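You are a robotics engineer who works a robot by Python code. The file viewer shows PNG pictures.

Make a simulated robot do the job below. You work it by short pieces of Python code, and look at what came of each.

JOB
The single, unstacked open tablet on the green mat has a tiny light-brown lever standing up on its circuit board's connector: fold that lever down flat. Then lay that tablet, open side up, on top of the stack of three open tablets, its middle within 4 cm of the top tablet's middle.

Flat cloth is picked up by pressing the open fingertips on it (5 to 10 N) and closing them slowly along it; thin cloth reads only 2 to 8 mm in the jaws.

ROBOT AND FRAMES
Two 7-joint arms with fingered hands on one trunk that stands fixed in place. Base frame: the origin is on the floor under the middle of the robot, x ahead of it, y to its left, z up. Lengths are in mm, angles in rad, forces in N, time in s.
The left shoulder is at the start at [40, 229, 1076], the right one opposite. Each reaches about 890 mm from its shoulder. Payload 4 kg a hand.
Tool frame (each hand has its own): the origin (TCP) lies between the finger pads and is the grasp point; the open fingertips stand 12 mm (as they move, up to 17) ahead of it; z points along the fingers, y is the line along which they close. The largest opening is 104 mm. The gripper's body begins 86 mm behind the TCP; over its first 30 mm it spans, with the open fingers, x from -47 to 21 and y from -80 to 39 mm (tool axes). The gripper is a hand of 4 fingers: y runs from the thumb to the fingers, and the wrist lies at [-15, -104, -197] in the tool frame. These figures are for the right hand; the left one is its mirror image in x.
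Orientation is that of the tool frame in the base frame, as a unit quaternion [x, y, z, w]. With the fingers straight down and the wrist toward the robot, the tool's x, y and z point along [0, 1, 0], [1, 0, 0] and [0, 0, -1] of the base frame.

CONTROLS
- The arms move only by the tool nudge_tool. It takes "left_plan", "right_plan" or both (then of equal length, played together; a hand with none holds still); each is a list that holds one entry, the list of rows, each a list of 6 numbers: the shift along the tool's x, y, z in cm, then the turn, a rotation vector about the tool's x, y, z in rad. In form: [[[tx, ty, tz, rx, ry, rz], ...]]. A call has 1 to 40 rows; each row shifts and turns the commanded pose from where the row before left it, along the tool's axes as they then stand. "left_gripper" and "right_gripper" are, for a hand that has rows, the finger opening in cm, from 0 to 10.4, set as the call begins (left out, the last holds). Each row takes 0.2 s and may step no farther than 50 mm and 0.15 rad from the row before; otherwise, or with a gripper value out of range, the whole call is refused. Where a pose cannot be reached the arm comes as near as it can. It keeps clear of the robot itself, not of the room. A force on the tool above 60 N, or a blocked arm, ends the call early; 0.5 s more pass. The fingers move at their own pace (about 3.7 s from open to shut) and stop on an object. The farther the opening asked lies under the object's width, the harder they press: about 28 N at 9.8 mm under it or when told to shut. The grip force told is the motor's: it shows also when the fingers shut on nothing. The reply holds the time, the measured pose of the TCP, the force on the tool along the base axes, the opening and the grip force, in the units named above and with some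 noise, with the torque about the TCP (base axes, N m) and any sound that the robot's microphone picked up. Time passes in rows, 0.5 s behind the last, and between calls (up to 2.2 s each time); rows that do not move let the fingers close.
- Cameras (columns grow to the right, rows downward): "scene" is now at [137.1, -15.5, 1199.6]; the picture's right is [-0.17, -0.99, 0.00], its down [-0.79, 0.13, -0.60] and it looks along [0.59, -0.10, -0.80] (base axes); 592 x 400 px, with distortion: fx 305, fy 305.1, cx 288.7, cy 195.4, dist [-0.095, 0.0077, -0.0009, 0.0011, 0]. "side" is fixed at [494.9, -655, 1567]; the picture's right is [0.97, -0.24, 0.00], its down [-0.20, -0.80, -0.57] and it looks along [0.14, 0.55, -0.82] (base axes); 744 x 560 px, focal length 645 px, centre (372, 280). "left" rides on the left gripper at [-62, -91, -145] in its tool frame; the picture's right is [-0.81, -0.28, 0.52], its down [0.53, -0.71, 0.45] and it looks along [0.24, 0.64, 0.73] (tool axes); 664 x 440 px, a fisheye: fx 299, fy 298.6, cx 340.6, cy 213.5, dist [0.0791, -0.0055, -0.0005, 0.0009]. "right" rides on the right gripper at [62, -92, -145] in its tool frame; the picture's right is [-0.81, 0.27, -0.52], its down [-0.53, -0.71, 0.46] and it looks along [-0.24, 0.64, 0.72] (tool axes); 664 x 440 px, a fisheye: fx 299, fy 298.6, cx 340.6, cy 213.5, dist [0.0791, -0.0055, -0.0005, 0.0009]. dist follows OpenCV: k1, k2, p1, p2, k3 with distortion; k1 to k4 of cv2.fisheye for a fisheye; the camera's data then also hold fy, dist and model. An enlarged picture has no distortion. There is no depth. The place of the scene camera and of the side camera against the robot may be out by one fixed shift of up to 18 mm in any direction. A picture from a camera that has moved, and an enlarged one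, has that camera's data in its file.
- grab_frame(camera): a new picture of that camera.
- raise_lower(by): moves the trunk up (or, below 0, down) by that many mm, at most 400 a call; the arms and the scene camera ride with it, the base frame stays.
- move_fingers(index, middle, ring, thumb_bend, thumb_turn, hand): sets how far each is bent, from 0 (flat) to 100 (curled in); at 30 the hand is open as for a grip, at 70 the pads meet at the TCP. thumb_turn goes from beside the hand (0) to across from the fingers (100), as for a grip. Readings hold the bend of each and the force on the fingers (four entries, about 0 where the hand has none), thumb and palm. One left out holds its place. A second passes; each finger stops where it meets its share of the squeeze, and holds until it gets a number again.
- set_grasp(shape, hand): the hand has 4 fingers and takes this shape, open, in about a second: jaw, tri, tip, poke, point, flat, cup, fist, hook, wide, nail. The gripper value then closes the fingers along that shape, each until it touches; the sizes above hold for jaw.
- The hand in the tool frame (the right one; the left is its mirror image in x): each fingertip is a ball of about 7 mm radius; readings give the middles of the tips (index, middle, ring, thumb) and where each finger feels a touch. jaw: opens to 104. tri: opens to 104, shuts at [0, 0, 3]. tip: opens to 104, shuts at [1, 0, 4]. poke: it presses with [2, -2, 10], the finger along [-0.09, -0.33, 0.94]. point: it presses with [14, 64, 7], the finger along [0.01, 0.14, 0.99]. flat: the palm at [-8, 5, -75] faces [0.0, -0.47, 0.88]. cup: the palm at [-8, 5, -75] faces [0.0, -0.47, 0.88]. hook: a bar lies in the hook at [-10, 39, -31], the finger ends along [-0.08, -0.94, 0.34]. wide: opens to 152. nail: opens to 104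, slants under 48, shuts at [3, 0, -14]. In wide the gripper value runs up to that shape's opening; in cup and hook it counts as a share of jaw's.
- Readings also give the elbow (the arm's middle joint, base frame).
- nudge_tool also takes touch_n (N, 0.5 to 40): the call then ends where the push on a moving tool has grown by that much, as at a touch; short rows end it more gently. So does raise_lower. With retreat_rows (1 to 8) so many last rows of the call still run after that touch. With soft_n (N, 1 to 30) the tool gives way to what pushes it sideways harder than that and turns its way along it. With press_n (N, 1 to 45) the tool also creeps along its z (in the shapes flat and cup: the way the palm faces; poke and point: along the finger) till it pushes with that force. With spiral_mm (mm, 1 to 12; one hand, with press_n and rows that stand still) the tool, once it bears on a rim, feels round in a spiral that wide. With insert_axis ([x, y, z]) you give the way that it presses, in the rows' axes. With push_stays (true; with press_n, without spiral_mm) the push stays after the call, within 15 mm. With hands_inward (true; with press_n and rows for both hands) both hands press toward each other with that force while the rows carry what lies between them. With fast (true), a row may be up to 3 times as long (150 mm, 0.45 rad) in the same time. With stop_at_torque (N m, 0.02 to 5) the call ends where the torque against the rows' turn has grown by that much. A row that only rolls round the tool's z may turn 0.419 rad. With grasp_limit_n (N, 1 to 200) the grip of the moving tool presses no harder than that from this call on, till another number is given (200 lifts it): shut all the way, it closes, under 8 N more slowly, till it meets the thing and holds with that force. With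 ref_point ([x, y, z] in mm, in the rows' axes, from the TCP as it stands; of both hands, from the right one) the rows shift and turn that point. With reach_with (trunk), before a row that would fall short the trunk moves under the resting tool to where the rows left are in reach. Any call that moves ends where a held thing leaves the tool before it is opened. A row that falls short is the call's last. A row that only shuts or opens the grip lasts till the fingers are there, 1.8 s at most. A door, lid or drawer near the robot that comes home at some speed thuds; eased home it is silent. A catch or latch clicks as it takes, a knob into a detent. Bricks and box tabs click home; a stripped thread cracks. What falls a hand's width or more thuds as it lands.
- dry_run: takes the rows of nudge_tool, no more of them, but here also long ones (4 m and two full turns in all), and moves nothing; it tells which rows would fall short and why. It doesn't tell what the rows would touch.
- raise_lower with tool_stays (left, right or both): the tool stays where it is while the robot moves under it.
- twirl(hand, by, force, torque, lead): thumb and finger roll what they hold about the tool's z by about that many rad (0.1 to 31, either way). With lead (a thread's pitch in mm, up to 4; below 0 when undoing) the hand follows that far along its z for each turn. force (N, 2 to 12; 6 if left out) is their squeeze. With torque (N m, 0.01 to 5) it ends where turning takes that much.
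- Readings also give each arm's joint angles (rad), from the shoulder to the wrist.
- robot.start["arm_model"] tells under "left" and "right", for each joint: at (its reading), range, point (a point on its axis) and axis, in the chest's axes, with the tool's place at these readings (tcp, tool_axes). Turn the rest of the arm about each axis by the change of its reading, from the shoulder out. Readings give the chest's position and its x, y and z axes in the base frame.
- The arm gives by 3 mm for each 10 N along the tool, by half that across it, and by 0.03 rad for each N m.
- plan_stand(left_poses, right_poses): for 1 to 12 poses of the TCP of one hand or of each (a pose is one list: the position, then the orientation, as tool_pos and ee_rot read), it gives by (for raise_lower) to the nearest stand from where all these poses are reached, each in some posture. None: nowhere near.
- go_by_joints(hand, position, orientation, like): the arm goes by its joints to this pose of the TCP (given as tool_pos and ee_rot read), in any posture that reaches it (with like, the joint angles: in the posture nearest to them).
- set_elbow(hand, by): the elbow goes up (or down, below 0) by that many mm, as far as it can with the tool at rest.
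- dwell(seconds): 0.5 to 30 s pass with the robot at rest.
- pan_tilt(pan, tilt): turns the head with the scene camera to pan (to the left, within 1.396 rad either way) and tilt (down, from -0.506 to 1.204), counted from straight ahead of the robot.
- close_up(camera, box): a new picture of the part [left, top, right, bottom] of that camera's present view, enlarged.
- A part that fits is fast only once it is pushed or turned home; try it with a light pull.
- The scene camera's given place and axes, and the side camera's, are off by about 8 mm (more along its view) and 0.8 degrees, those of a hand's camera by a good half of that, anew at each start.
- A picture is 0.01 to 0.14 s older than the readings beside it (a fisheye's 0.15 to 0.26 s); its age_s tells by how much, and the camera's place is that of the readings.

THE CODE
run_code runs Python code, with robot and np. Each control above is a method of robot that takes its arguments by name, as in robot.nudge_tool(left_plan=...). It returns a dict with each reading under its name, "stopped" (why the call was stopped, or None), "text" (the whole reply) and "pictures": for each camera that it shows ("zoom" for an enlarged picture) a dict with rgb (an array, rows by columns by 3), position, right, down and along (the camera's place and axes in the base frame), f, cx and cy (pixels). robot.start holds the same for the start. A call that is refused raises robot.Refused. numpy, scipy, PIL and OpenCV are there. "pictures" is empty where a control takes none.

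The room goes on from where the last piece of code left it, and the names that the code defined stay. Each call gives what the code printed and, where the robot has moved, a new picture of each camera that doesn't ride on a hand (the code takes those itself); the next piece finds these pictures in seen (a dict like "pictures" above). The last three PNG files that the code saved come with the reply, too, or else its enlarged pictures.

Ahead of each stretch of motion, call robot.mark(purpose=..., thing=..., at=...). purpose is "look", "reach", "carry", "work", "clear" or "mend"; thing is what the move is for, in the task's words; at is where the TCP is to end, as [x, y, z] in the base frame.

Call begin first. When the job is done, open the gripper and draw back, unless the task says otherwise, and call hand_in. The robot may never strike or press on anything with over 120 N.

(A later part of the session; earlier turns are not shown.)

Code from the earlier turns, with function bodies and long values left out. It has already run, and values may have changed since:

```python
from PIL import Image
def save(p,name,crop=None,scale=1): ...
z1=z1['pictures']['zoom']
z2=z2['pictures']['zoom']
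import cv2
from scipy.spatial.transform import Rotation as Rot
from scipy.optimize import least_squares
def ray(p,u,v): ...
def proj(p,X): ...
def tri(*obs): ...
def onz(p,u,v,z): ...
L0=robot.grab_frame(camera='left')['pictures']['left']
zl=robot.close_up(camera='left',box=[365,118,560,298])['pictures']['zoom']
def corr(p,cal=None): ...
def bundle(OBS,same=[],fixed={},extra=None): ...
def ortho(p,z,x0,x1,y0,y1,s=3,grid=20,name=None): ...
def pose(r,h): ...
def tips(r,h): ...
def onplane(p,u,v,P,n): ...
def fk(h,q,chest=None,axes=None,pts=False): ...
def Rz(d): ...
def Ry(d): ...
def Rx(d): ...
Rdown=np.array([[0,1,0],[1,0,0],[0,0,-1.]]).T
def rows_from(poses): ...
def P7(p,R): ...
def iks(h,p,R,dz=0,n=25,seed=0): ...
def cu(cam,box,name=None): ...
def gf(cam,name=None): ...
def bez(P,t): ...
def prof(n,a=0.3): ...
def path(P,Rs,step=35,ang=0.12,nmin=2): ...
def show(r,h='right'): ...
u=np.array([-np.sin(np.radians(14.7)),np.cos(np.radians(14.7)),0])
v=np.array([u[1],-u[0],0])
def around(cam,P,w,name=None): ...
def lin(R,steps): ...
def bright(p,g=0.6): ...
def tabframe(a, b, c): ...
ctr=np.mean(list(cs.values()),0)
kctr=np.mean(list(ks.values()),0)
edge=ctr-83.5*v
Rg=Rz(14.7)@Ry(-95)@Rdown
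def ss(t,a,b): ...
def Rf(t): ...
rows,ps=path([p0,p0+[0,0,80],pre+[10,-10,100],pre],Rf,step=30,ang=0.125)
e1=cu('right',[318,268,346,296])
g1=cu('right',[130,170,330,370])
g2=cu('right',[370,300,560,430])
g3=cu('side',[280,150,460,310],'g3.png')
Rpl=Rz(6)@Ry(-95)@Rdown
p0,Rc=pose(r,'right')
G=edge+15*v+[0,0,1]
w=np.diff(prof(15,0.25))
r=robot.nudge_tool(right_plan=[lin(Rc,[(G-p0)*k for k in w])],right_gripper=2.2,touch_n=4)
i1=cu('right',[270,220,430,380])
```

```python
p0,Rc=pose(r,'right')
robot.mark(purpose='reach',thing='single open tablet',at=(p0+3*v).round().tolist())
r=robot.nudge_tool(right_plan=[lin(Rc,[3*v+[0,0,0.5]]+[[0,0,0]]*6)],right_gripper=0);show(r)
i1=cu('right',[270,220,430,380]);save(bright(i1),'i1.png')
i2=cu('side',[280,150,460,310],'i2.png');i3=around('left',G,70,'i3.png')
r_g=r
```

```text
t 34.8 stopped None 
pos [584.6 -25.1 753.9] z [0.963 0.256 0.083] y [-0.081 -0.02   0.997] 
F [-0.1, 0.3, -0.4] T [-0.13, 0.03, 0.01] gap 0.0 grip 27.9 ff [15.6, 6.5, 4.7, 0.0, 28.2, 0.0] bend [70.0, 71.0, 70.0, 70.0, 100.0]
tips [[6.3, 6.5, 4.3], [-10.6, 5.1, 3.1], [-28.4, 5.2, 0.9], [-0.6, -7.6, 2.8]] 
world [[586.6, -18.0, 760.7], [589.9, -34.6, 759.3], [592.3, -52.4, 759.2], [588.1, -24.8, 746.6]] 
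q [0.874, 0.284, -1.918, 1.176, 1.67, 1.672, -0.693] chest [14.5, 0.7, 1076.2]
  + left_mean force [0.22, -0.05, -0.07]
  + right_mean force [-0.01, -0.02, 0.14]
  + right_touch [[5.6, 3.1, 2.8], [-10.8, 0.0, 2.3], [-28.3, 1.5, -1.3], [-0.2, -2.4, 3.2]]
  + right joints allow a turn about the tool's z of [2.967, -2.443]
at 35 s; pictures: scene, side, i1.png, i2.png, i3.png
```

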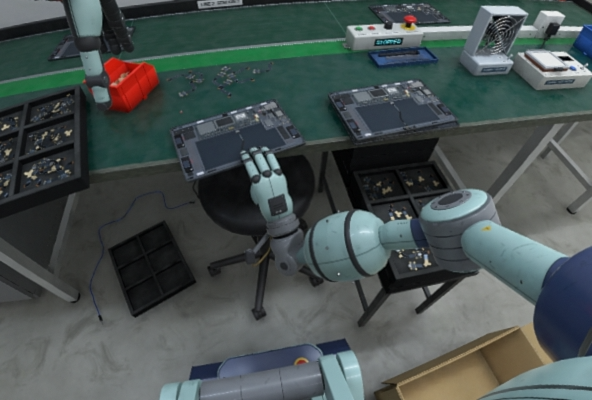

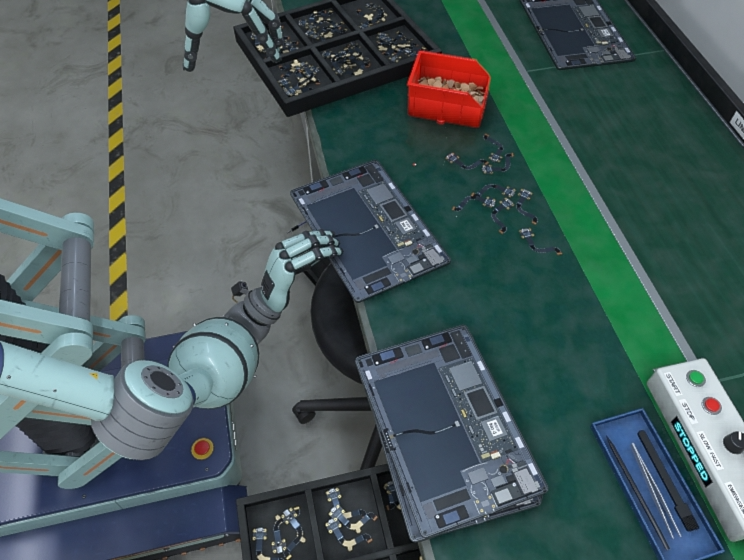

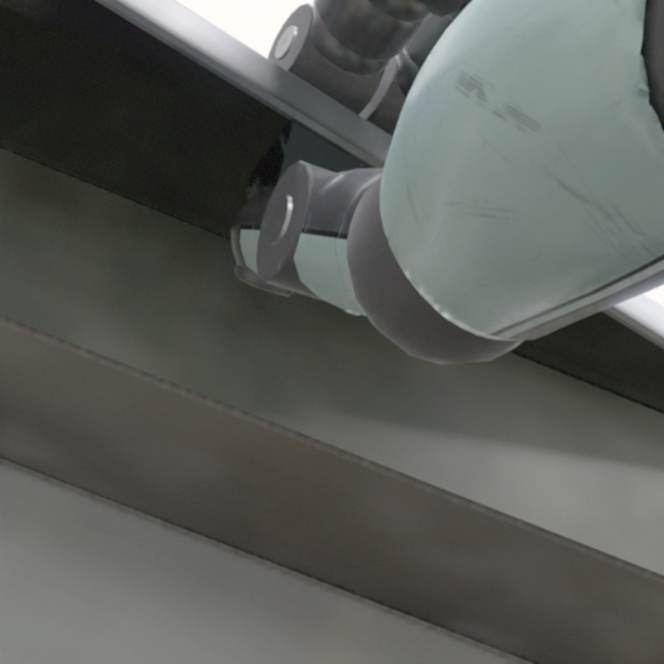

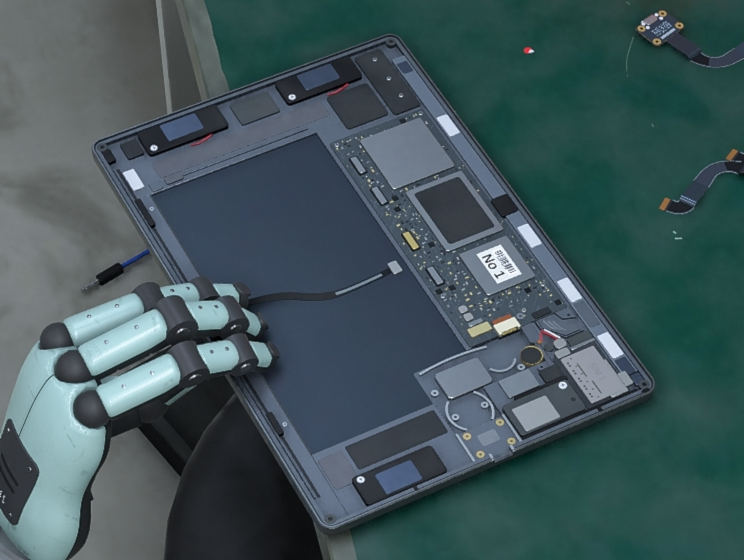

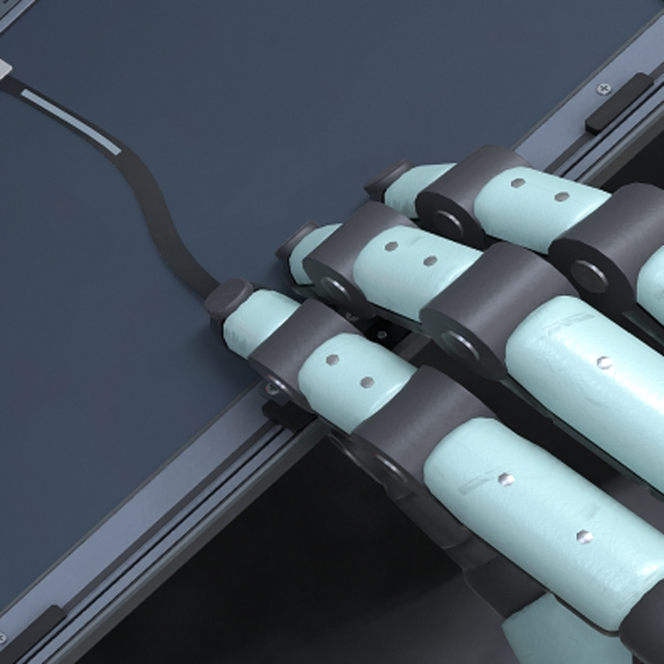

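```python
sift=cv2.SIFT_create(contrastThreshold=0.02)
Rt0=np.stack([v,u,[0,0,1]],1);T0=np.array([ctr[0],ctr[1],750.])
def feats(p):
    return sift.detectAndCompute(cv2.cvtColor(p['rgb'],cv2.COLOR_RGB2GRAY),None)
def templ(p):
    kp,de=feats(p);q=corr(p)
    P=np.array([Rt0.T@(onz(q,*k.pt,756.)-T0) for k in kp]);m=(np.abs(P[:,0])<80)&(np.abs(P[:,1])<123)
    return P[m],de[m]
TP={'side':templ(z1),'scene':templ(z2),'left':templ(zl)}
def tpose(pics,Tg,Rgs,verbose=True):
    data=[]
    for p in pics:
        P,de=TP[p['cam']];kp,d2=feats(p)
        ms=[m for m,n in cv2.BFMatcher().knnMatch(de,d2,k=2) if m.distance<0.8*n.distance]
        if len(ms)<8: print('few',p['cam']);continue
        A=P[[m.queryIdx for m in ms]];B=np.array([kp[m.trainIdx].pt for m in ms])
        H,inl=cv2.findHomography(A[:,:2],B,cv2.RANSAC,3.0);inl=inl.ravel()>0
        if verbose: print(p['cam'],inl.sum(),'of',len(ms))
        if inl.sum()>=10: data.append((corr(p),A[inl],B[inl]))
    def f(x):
        R=Rot.from_rotvec(x[3:]).as_matrix()@Rgs
        return np.concatenate([(proj(q,x[:3]+A@R.T)-B).ravel() for q,A,B in data])
    s=least_squares(f,np.r_[Tg,0,0,0],loss='soft_l1',x_scale=[1,1,1,.01,.01,.01])
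    R=Rot.from_rotvec(s.x[3:]).as_matrix()@Rgs;T=s.x[:3]
    if verbose:
        print('T',T,'yaw,pitch(+far down),roll(+left up)',Rot.from_matrix(R).as_euler('ZYX',degrees=True),'rms',np.sqrt(np.mean(s.fun**2)))
        print('corners NL FL FR NR',(T+CORN@R.T).round(1).tolist())
    return T,R
CORN=np.array([[-83.5,126.5,0],[83.5,126.5,0],[83.5,-126.5,0],[-83.5,-126.5,0]])
def shots(T,R,cams=('side','scene','left'),m=8):
    out=[]
    for c in cams:
        full=gf(c);uv=proj(corr(full),T+CORN@R.T);H,W=full['rgb'].shape[:2]
        p=cu(c,[max(0,uv[:,0].min()-m),max(0,uv[:,1].min()-m),min(W,uv[:,0].max()+m),min(H,uv[:,1].max()+m)],'t_%s.png'%c)
        if c=='left':
            for k in ('position','right','down','along'): p[k]=L0[k]
        out.append(p)
    return out
T,Rt=tpose(shots(T0,Rt0),T0,Rt0)
p0,Rc=pose(r,'right')
R1_=Rz(14.7)@Ry(-101)@Rdown
rows,ps=path([p0,p0+[0,0,22]],[Rc,R1_],step=4)
robot.mark(purpose='carry',thing='single open tablet',at=[572,-377,777])
r=robot.nudge_tool(right_plan=[rows]);show(r)
T,Rt=tpose(shots(T0+[0,0,15],Rt0),T0,Rt0)
```

```text
side 380 of 452
scene 205 of 228
left 216 of 233
T [647.622  -9.084 751.938] yaw,pitch(+far down),roll(+left up) [14.385  0.521 -0.125] rms 1.145861787399772
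corners NL FL FR NR [[535.3, 92.7, 752.4], [697.1, 134.2, 750.9], [759.9, -110.9, 751.5], [598.2, -152.4, 753.0]]
t 36.6 stopped None 
pos [584.2 -26.6 775.8] z [0.951 0.242 0.193] y [-0.186 -0.053  0.981] 
F [0.5, -0.1, -2.0] T [-0.07, 0.11, 0.02] gap 0.0 grip 28.6 ff [17.5, 6.0, 4.5, 0.1, 30.1, 0.0] bend [69.0, 71.0, 71.0, 70.0, 100.0]
tips [[5.8, 9.1, 4.2], [-12.5, 4.5, 3.4], [-27.8, 4.6, 1.2], [0.2, -6.6, 2.6]] 
world [[585.1, -20.5, 785.6], [589.7, -38.1, 780.8], [591.4, -53.5, 780.4], [587.8, -25.4, 769.8]] 
q [0.878, 0.262, -1.899, 1.129, 1.614, 1.738, -0.677] chest [14.7, 0.8, 1076.2]
  + right_touch [[5.9, 5.3, 3.3], [-12.2, 0.1, 1.9], [-27.3, 1.2, -2.8], [-0.3, -1.5, 3.7]]
  + right joints allow a turn about the tool's z of [2.967, -2.269]
side 309 of 389
scene 147 of 178
left 161 of 188
T [647.197 -10.324 769.926] yaw,pitch(+far down),roll(+left up) [14.071  4.976  5.216] rms 1.1714144685718038
corners NL FL FR NR [[536.8, 91.9, 788.6], [698.2, 132.3, 774.1], [757.5, -112.5, 751.2], [596.2, -153.0, 765.7]]
at 37 s; pictures: scene, side, t_side.png, t_scene.png, t_left.png
```

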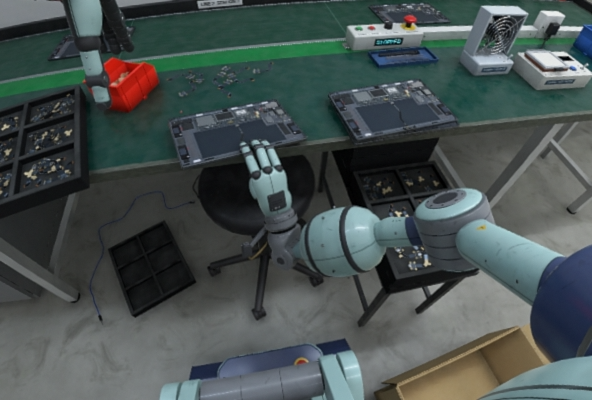

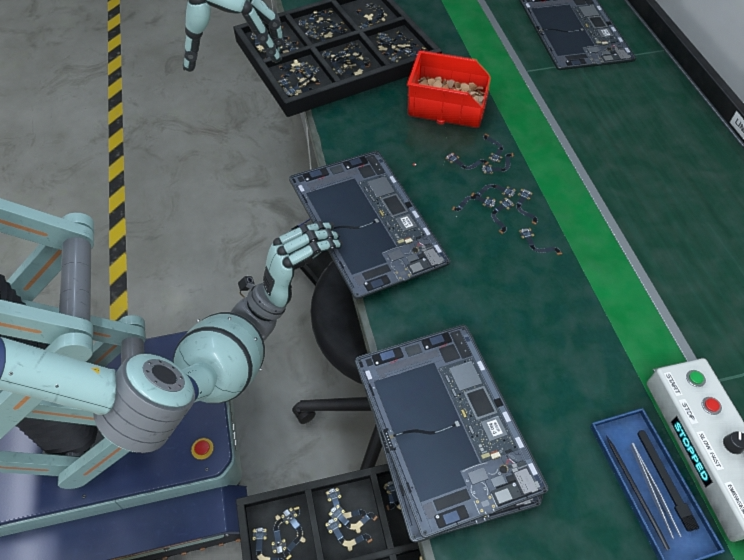

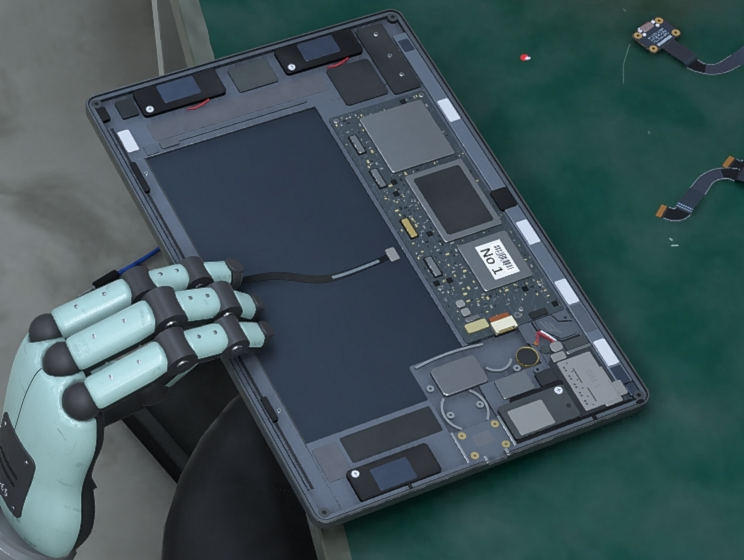

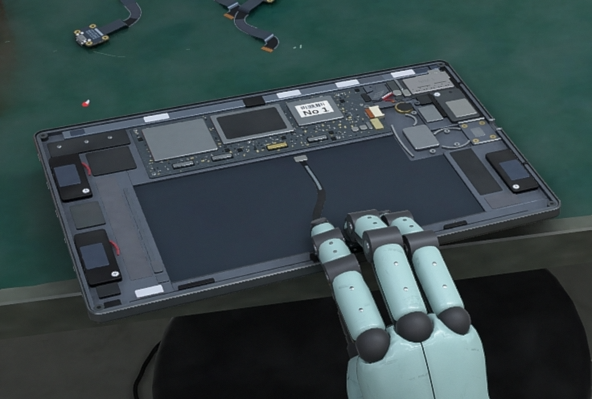

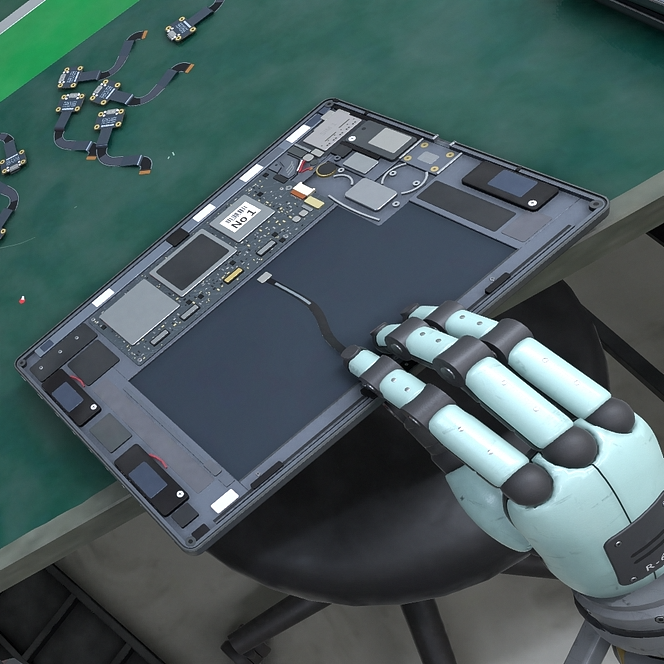

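```python
p0,Rc=pose(r,'right')
R2_=Rz(14.7)@Rx(-6)@Ry(-109)@Rdown
rows,ps=path([p0,p0+[0,0,18]],[Rc,R2_],step=4,ang=0.04)
print(len(rows),robot.dry_run(right_plan=[rows])['text'][:150])
r=robot.nudge_tool(right_plan=[rows]);show(r)
T,Rt=tpose(shots(T+[0,0,20],Rt),T,Rt)
p0,Rc=pose(r,'right');print('TCP in tablet',Rt.T@(p0-T),'tips',(tips(r,'right')-T)@Rt)
```

```text
7 every row is in reach
right fingertips at the last pose, as now bent (base frame): [[584.0, -19.0, 803.0], [589.0, -36.0, 799.0], [591.0, -52.0, 801.0
t 38.4 stopped None 
pos [585.7 -26.3 793.5] z [0.906 0.275 0.323] y [-0.339  0.014  0.941] 
F [0.7, 0.1, -3.4] T [-0.05, 0.19, 0.0] gap 0.0 grip 27.8 ff [18.6, 5.3, 4.4, 0.0, 31.1, 0.1] bend [67.0, 71.0, 71.0, 70.0, 100.0]
tips [[5.1, 9.9, 3.7], [-11.3, 4.3, 3.0], [-28.5, 3.2, -0.3], [-0.6, -5.9, 2.5]] 
world [[584.4, -20.2, 803.5], [589.8, -36.3, 799.7], [591.6, -53.7, 799.4], [590.1, -26.3, 788.8]] 
q [0.885, 0.248, -1.88, 1.031, 1.47, 1.766, -0.679] chest [14.2, 0.3, 1077.1]
  + right_touch [[6.1, 5.9, 2.9], [-10.8, -0.1, 2.2], [-26.6, 0.1, -4.7], [0.6, -2.6, 3.5]]
  + right joints allow a turn about the tool's z of [5.76, -2.094]
side 385 of 458
scene 199 of 213
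left 170 of 189
T [647.097  -8.927 794.097] yaw,pitch(+far down),roll(+left up) [14.228  0.151  3.517] rms 1.1279474694691942
corners NL FL FR NR [[535.1, 92.9, 802.1], [697.0, 134.0, 801.6], [759.0, -110.8, 786.1], [597.2, -151.8, 786.6]]
TCP in tablet [-63.782  -1.794  -0.656] tips [[-63.582   4.995   8.914]
 [-62.247 -12.083   6.196]
 [-64.836 -29.422   6.97 ]
 [-59.48   -3.135  -5.252]]
at 38 s; pictures: scene, side, t_side.png, t_scene.png, t_left.png
```

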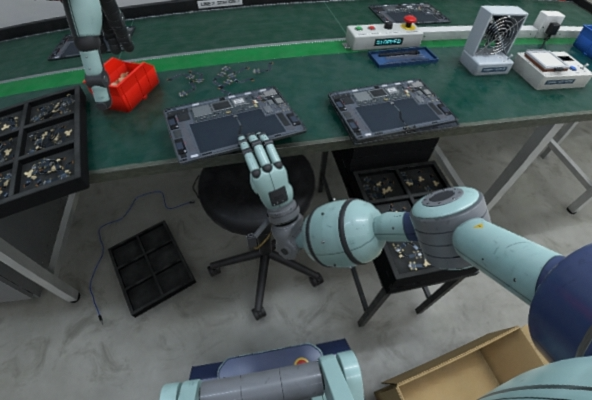

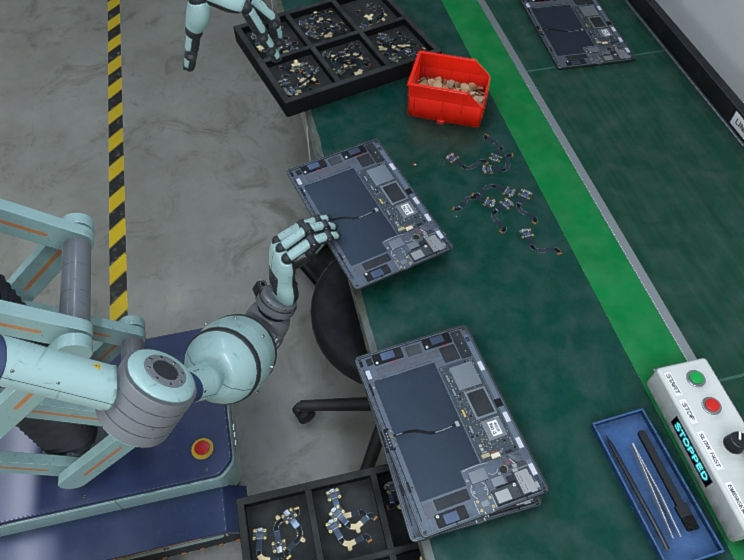

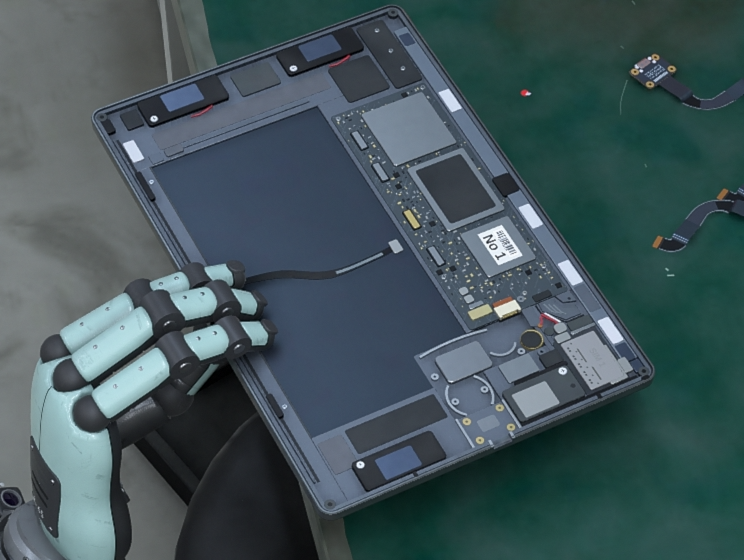

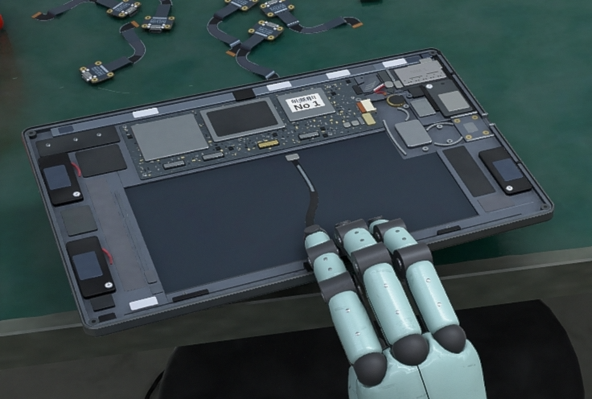

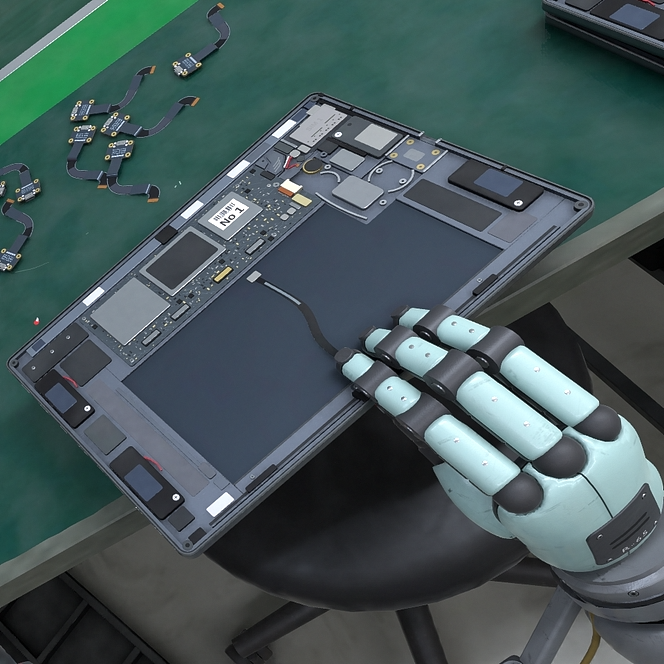

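```python
j1=around('scene',[585,-370,762],130);save(bright(j1),'j1.png',scale=2)
j2=around('side',[585,-380,762],130);save(bright(j2),'j2.png',scale=1.5)
j3=around('right',[585,-370,762],110);save(bright(j3),'j3.png',scale=1.5)
p0,Rc=pose(r,'right')
Rk=Rz(6.0);vk=Rk[:,0];uk=Rk[:,1]
relp=Rt.T@(p0-T);relR=Rt.T@Rc
Th=kctr-36*vk+[0,0,22]
H=Th+Rk@relp;RH=Rk@relR
rows,ps=path([p0,p0+[-3,-60,32],H+[0,40,32],H],[Rc,RH],step=22,ang=0.04)
print(H,len(rows),robot.dry_run(right_plan=[rows+lin(RH,[[0,0,-24],[-40,0,0],[0,0,20],[30,0,0],[-80,0,0]])])['text'][:250])
```

```text
[ 571.301 -378.855  793.744] 29 every row is in reach
right fingertips at the last pose, as now bent (base frame): [[480.0, -372.0, 799.0], [483.0, -388.0, 796.0], [483.0, -405.0, 796.0], [484.0, -379.0, 784.0]]
at 38 s; pictures: scene, side, j1.png, j2.png, j3.png
```

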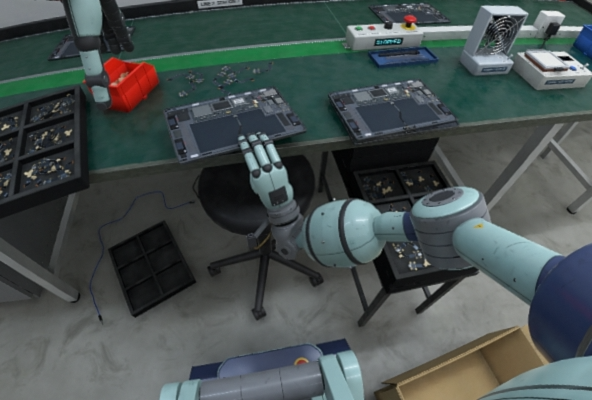

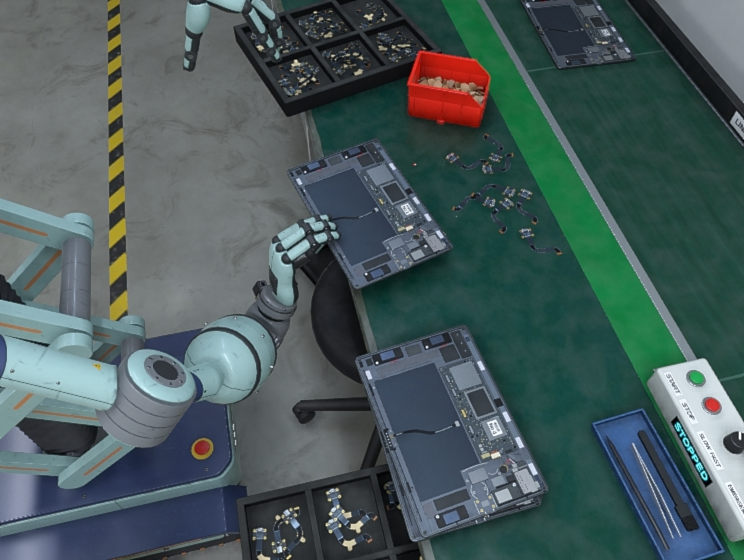

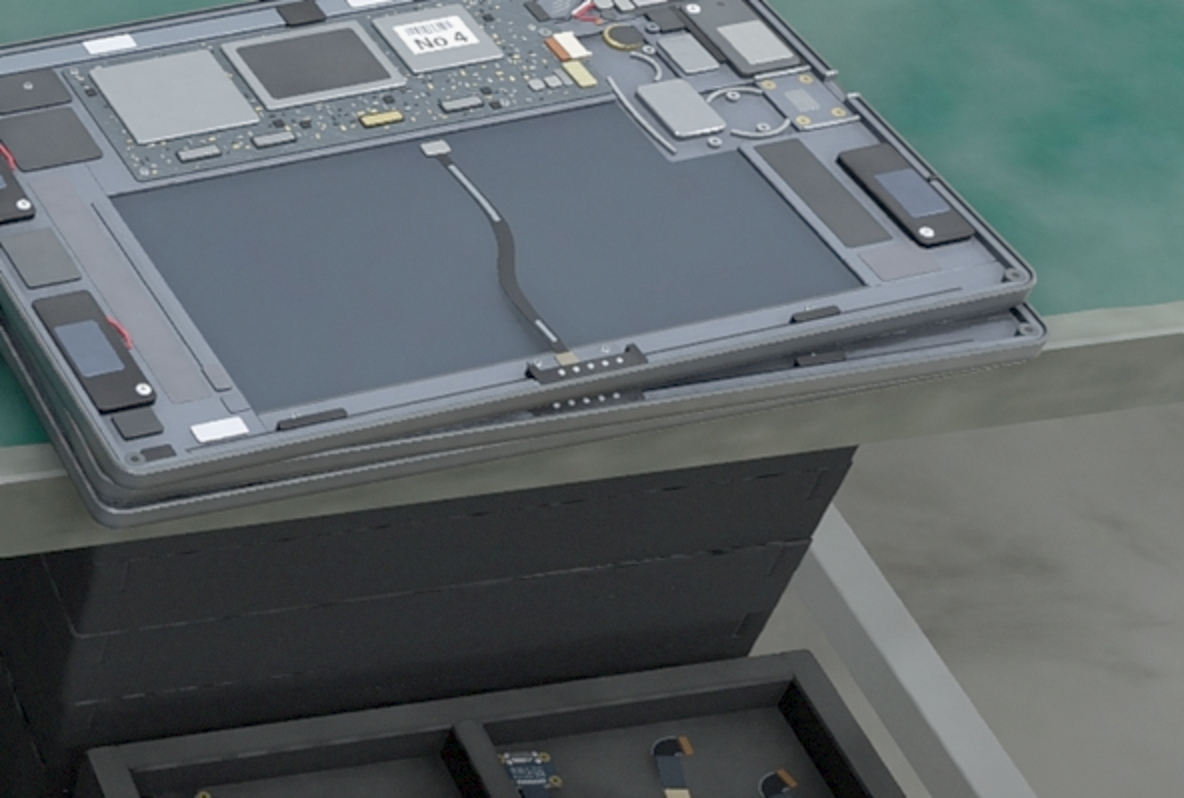

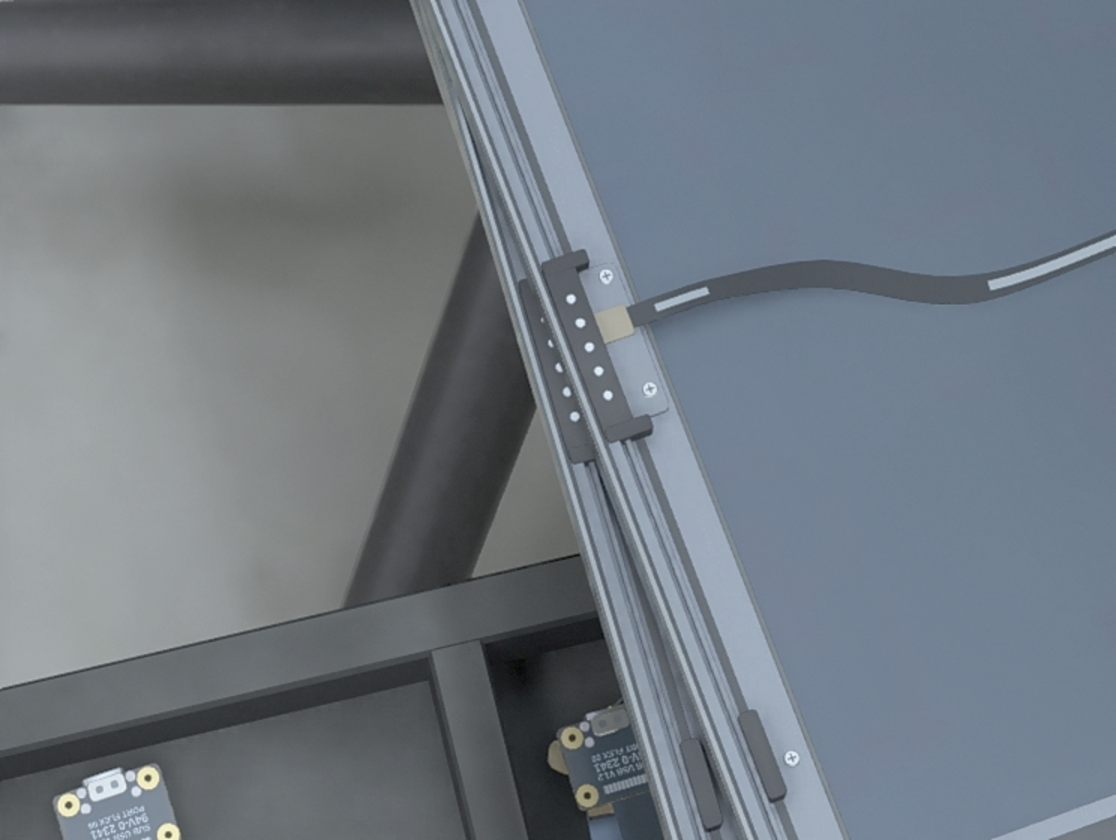

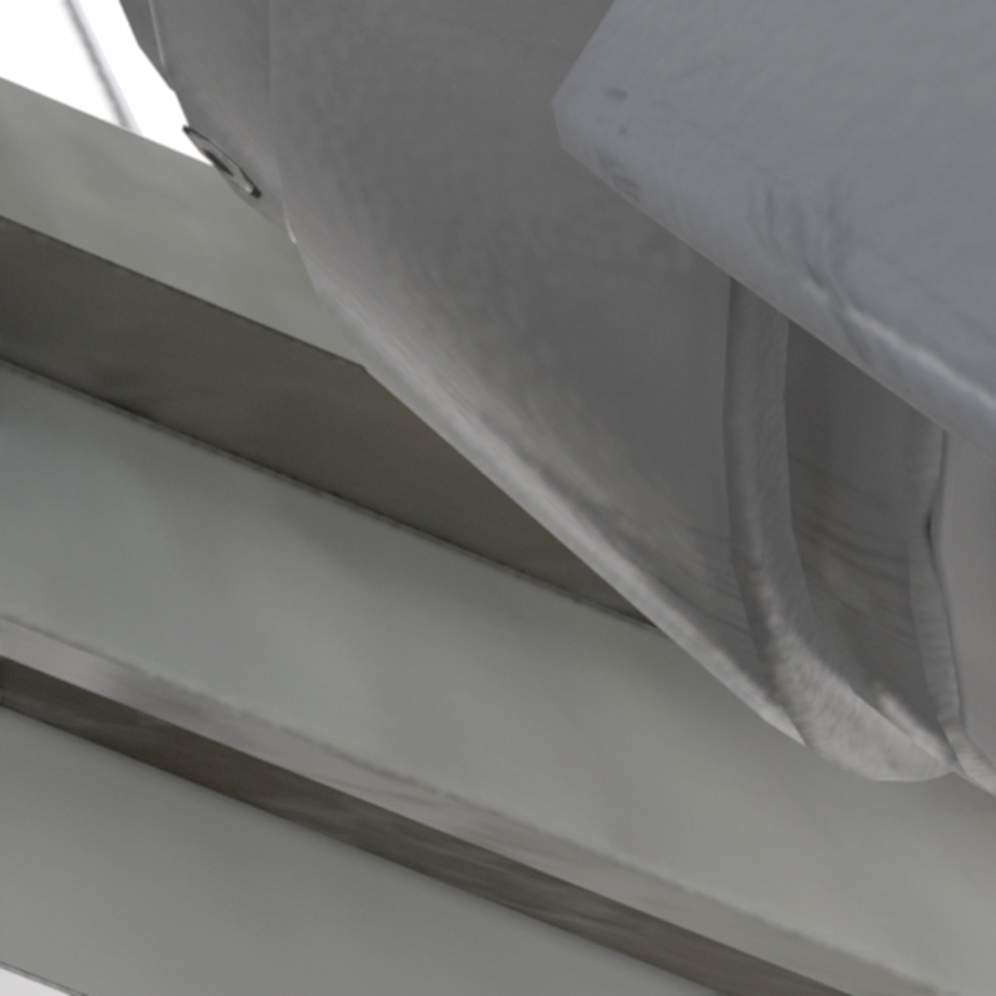

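```python
print('pogo top',tri((corr(j1),590/2,365/2),(corr(j2),589/1.5,347/1.5)))
print('pogo 2nd',tri((corr(j1),616/2,396/2),(corr(j2),575/1.5,416/1.5)))
print('edge top',onz(corr(j2),560/1.5,352/1.5,772),'edge 2',onz(corr(j2),528/1.5,365/1.5,764.5),'edge3',onz(corr(j1),400/2,463/2,757))
k1=around('side',[420,-340,525],150,'k1.png');k2=around('scene',[420,-380,525],130,'k2.png')
print(proj(corr(k1),[[361,-322,526]]),proj(corr(k2),[[361,-322,526]]))
wr=p0+Rc@np.array([-15,-104,-197]);print(wr,H+RH@np.array([-15,-104,-197])-[0,0,22])
k3=around('scene',wr,130,'k3.png');print(proj(corr(k3),[wr,wr+[0,40,0]]))
```

```text
pogo top (array([ 590.692, -373.979,  772.197]), [0.3, 0.3])
pogo 2nd (array([ 586.696, -381.391,  764.792]), [0.5, 0.5])
edge top [ 586.487 -373.487  772.   ] edge 2 [ 582.125 -371.608  764.5  ] edge3 [ 580.73  -325.363  757.   ]
[[180.137 266.541]] [[229.544 310.899]]
[446.338 -96.269 633.711] [ 424.8   -437.825  613.915]
[[296.146 196.569]
 [210.947 210.486]]
at 38 s; pictures: k1.png, k2.png, k3.png
```

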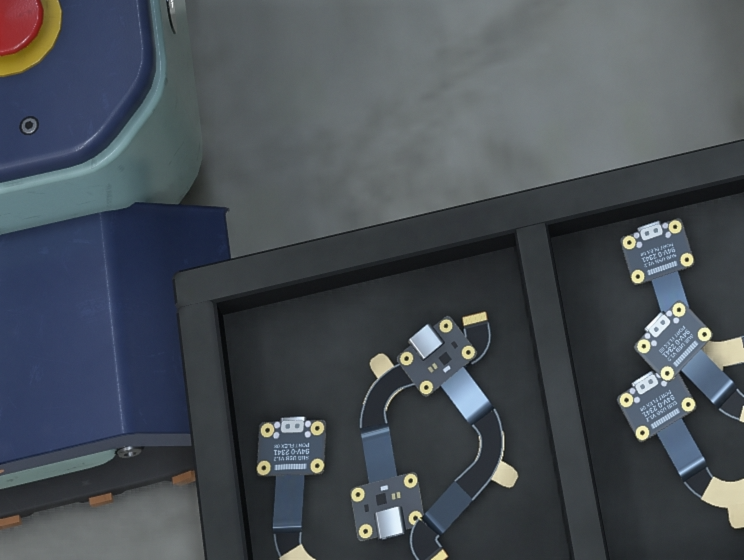

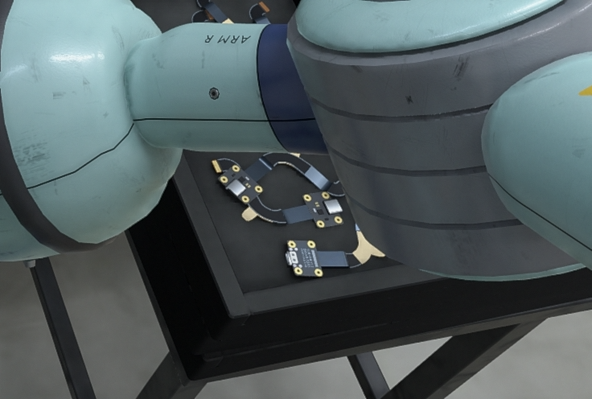

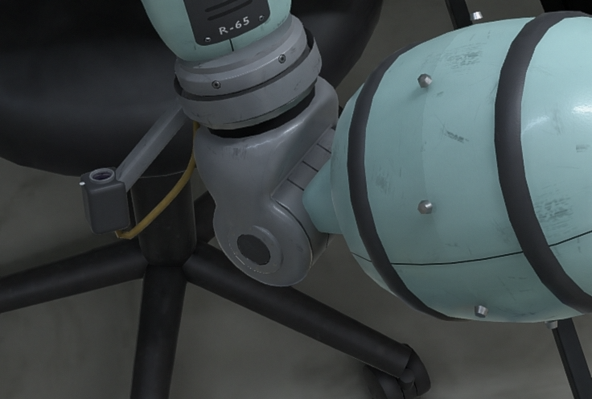

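```python
robot.mark(purpose='carry',thing='single open tablet',at=(H-[0,0,22]).round().tolist())
rows,ps=path([p0,p0+[-3,-60,32],H+[0,40,32],H],[Rc,RH],step=25,ang=0.04)
r=robot.nudge_tool(right_plan=[rows]);show(r)
p0,Rc=pose(r,'right')
Tg=p0-Rc@relR.T@relp;Rgs=Rc@relR.T
sh=shots(Tg,Rgs,cams=('side','scene'),m=20)
T,Rt=tpose(sh,Tg,Rgs)
print('TCP in tablet',Rt.T@(p0-T),'tips',(tips(r,'right')-T)@Rt,'offset',Rk.T@(T-kctr))
i1=cu('right',[250,200,450,400]);save(bright(i1),'i1.png')
```

```text
t 43.7 stopped None 
pos [ 571.8 -378.4  793.1] z [0.931 0.161 0.327] y [-0.347  0.113  0.931] 
F [-0.3, 0.0, -2.8] T [-0.02, 0.19, -0.03] gap 0.0 grip 27.9 ff [23.6, 5.1, 5.0, 0.0, 29.8, 0.0] bend [71.0, 71.0, 71.0, 70.0, 100.0]
tips [[5.4, 5.4, 3.0], [-12.0, 3.2, 4.0], [-27.7, 3.9, 0.5], [-3.9, -7.2, 1.9]] 
world [[572.1, -372.0, 798.2], [575.8, -389.2, 799.3], [574.0, -405.0, 801.4], [576.5, -382.7, 787.6]] 
q [0.724, 0.813, -1.597, 0.979, 1.337, 1.833, -0.223] chest [15.5, -0.7, 1074.4]
  + right_touch [[4.8, 5.1, -1.0], [-12.2, 0.0, 2.8], [-27.6, 0.1, -1.8], [-4.4, -3.2, 3.6]]
  + right joints allow a turn about the tool's z of [3.665, -2.269]
side 180 of 260
scene 108 of 135
T [ 636.776 -375.956  797.547] yaw,pitch(+far down),roll(+left up) [ 3.594 -4.639 -4.03 ] rms 0.8882353306032114
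corners NL FL FR NR [[546.5, -255.2, 781.9], [712.6, -244.8, 795.4], [727.0, -496.7, 813.2], [560.9, -507.2, 799.7]]
TCP in tablet [-65.148   1.572   0.937] tips [[-64.027   7.557   6.436]
 [-61.366  -9.804   6.088]
 [-63.909 -25.661   7.228]
 [-61.176  -2.628  -5.166]] offset [-34.362  -5.755  25.147]
at 44 s; pictures: scene, side, t_side.png, t_scene.png, i1.png
```

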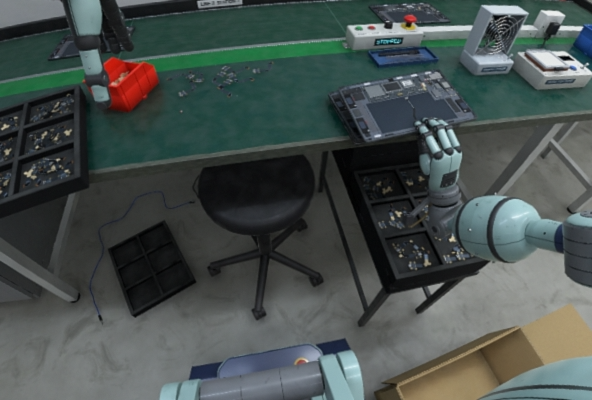

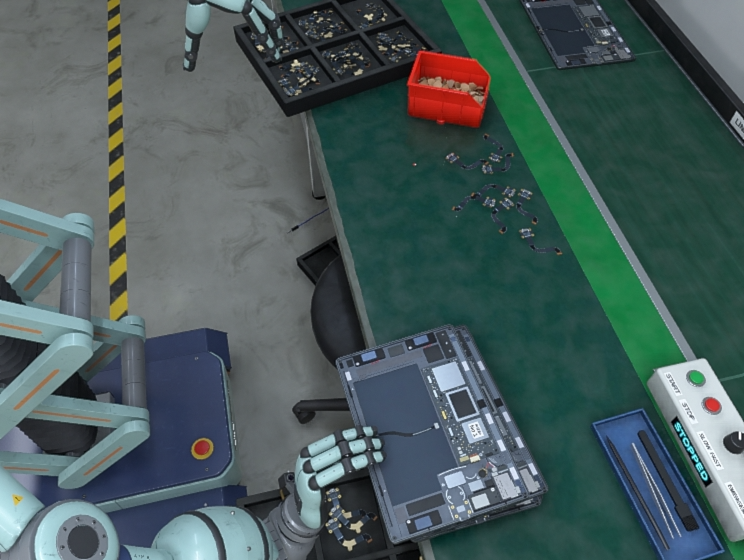

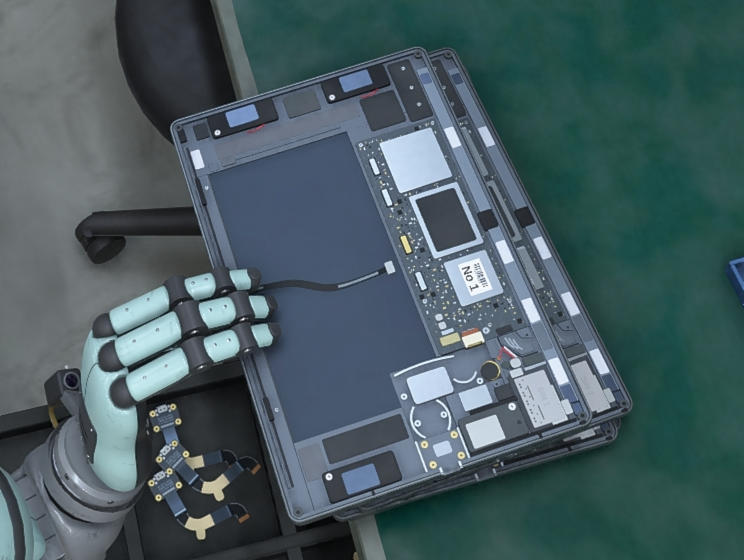

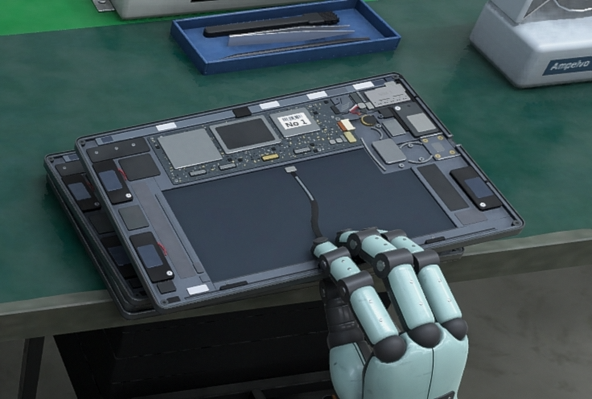

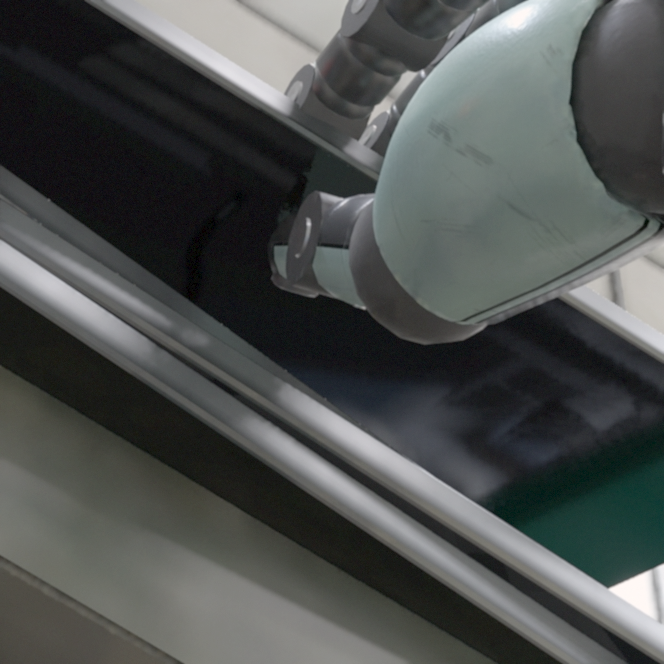

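```python
relp=Rt.T@(p0-T);relR=Rt.T@Rc
Tl=kctr-35.5*vk+[0,0,4]
H=Tl+Rk@relp;RH=Rk@Ry(0.5)@relR
rows,ps=path([p0,H+[0,0,12],H],[Rc,RH],step=4,ang=0.03)
rows+=lin(RH,[[0,0,-1]]*8)
print(H,len(rows),robot.dry_run(right_plan=[rows])['text'])
robot.mark(purpose='carry',thing='single open tablet',at=(H-[0,0,4]).round().tolist())
r=robot.nudge_tool(right_plan=[rows],touch_n=2.5);show(r)
p0,Rc=pose(r,'right')
Tg=p0-Rc@relR.T@relp;Rgs=Rc@relR.T
sh=shots(Tg,Rgs,cams=('side','scene'),m=25)
T,Rt=tpose(sh,Tg,Rgs)
print('TCP in tablet',Rt.T@(p0-T),'tips',(tips(r,'right')-T)@Rt,'offset',Rk.T@(T-kctr))
i1=cu('right',[250,200,450,400]);save(bright(i1),'i1.png')
```

```text
[ 570.088 -375.599  777.337] 15 every row is in reach
right fingertips at the last pose, as now bent (base frame): [[569.0, -369.0, 775.0], [574.0, -386.0, 775.0], [574.0, -402.0, 776.0], [573.0, -379.0, 764.0]]
t 47.2 stopped stopped in row 15 (right hand): the force on the tool changed by as much as was asked; the commanded pose now lies on the row's line, as far along as the tool got 
pos [ 568.3 -375.3  773.3] z [0.951 0.188 0.245] y [-0.258  0.049  0.965] 
F [0.4, 0.6, -2.0] T [-0.16, 0.13, -0.03] gap 0.0 grip 28.2 ff [23.4, 5.3, 4.8, 0.0, 27.0, 0.0] bend [70.0, 71.0, 71.0, 71.0, 100.0]
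tips [[7.3, 6.4, 3.2], [-11.1, 4.6, 3.5], [-27.8, 3.6, -0.1], [-1.5, -6.8, 3.1]] 
world [[568.5, -367.2, 779.6], [572.3, -385.3, 779.7], [572.0, -402.4, 779.4], [573.3, -376.5, 767.6]] 
q [0.696, 0.822, -1.597, 1.005, 1.361, 1.778, -0.154] chest [15.2, -0.7, 1074.4]
  + right_touch [[5.5, 5.0, 0.2], [-9.8, 0.4, 3.4], [-27.2, -0.5, -2.1], [-1.4, -2.7, 3.8]]
  + right joints allow a turn about the tool's z of [5.411, -2.443]
  + stopped in row 15 (right hand) the force on the tool changed by as much as was asked; the commanded pose now lies on the row's line, as far along as the tool got
side 181 of 284
scene 51 of 85
T [ 634.466 -368.923  771.821] yaw,pitch(+far down),roll(+left up) [ 6.593 -0.002  0.431] rms 0.7545353235281775
corners NL FL FR NR [[537.0, -252.9, 772.8], [702.9, -233.7, 772.8], [731.9, -485.0, 770.9], [566.0, -504.2, 770.9]]
TCP in tablet [-66.461   1.273   1.472] tips [[-65.381   9.325   7.676]
 [-63.615  -9.079   7.903]
 [-65.913 -26.036   7.773]
 [-61.674  -0.552  -4.172]] offset [-35.924   1.482  -0.579]
at 47 s; pictures: scene, side, t_side.png, t_scene.png, i1.png
```

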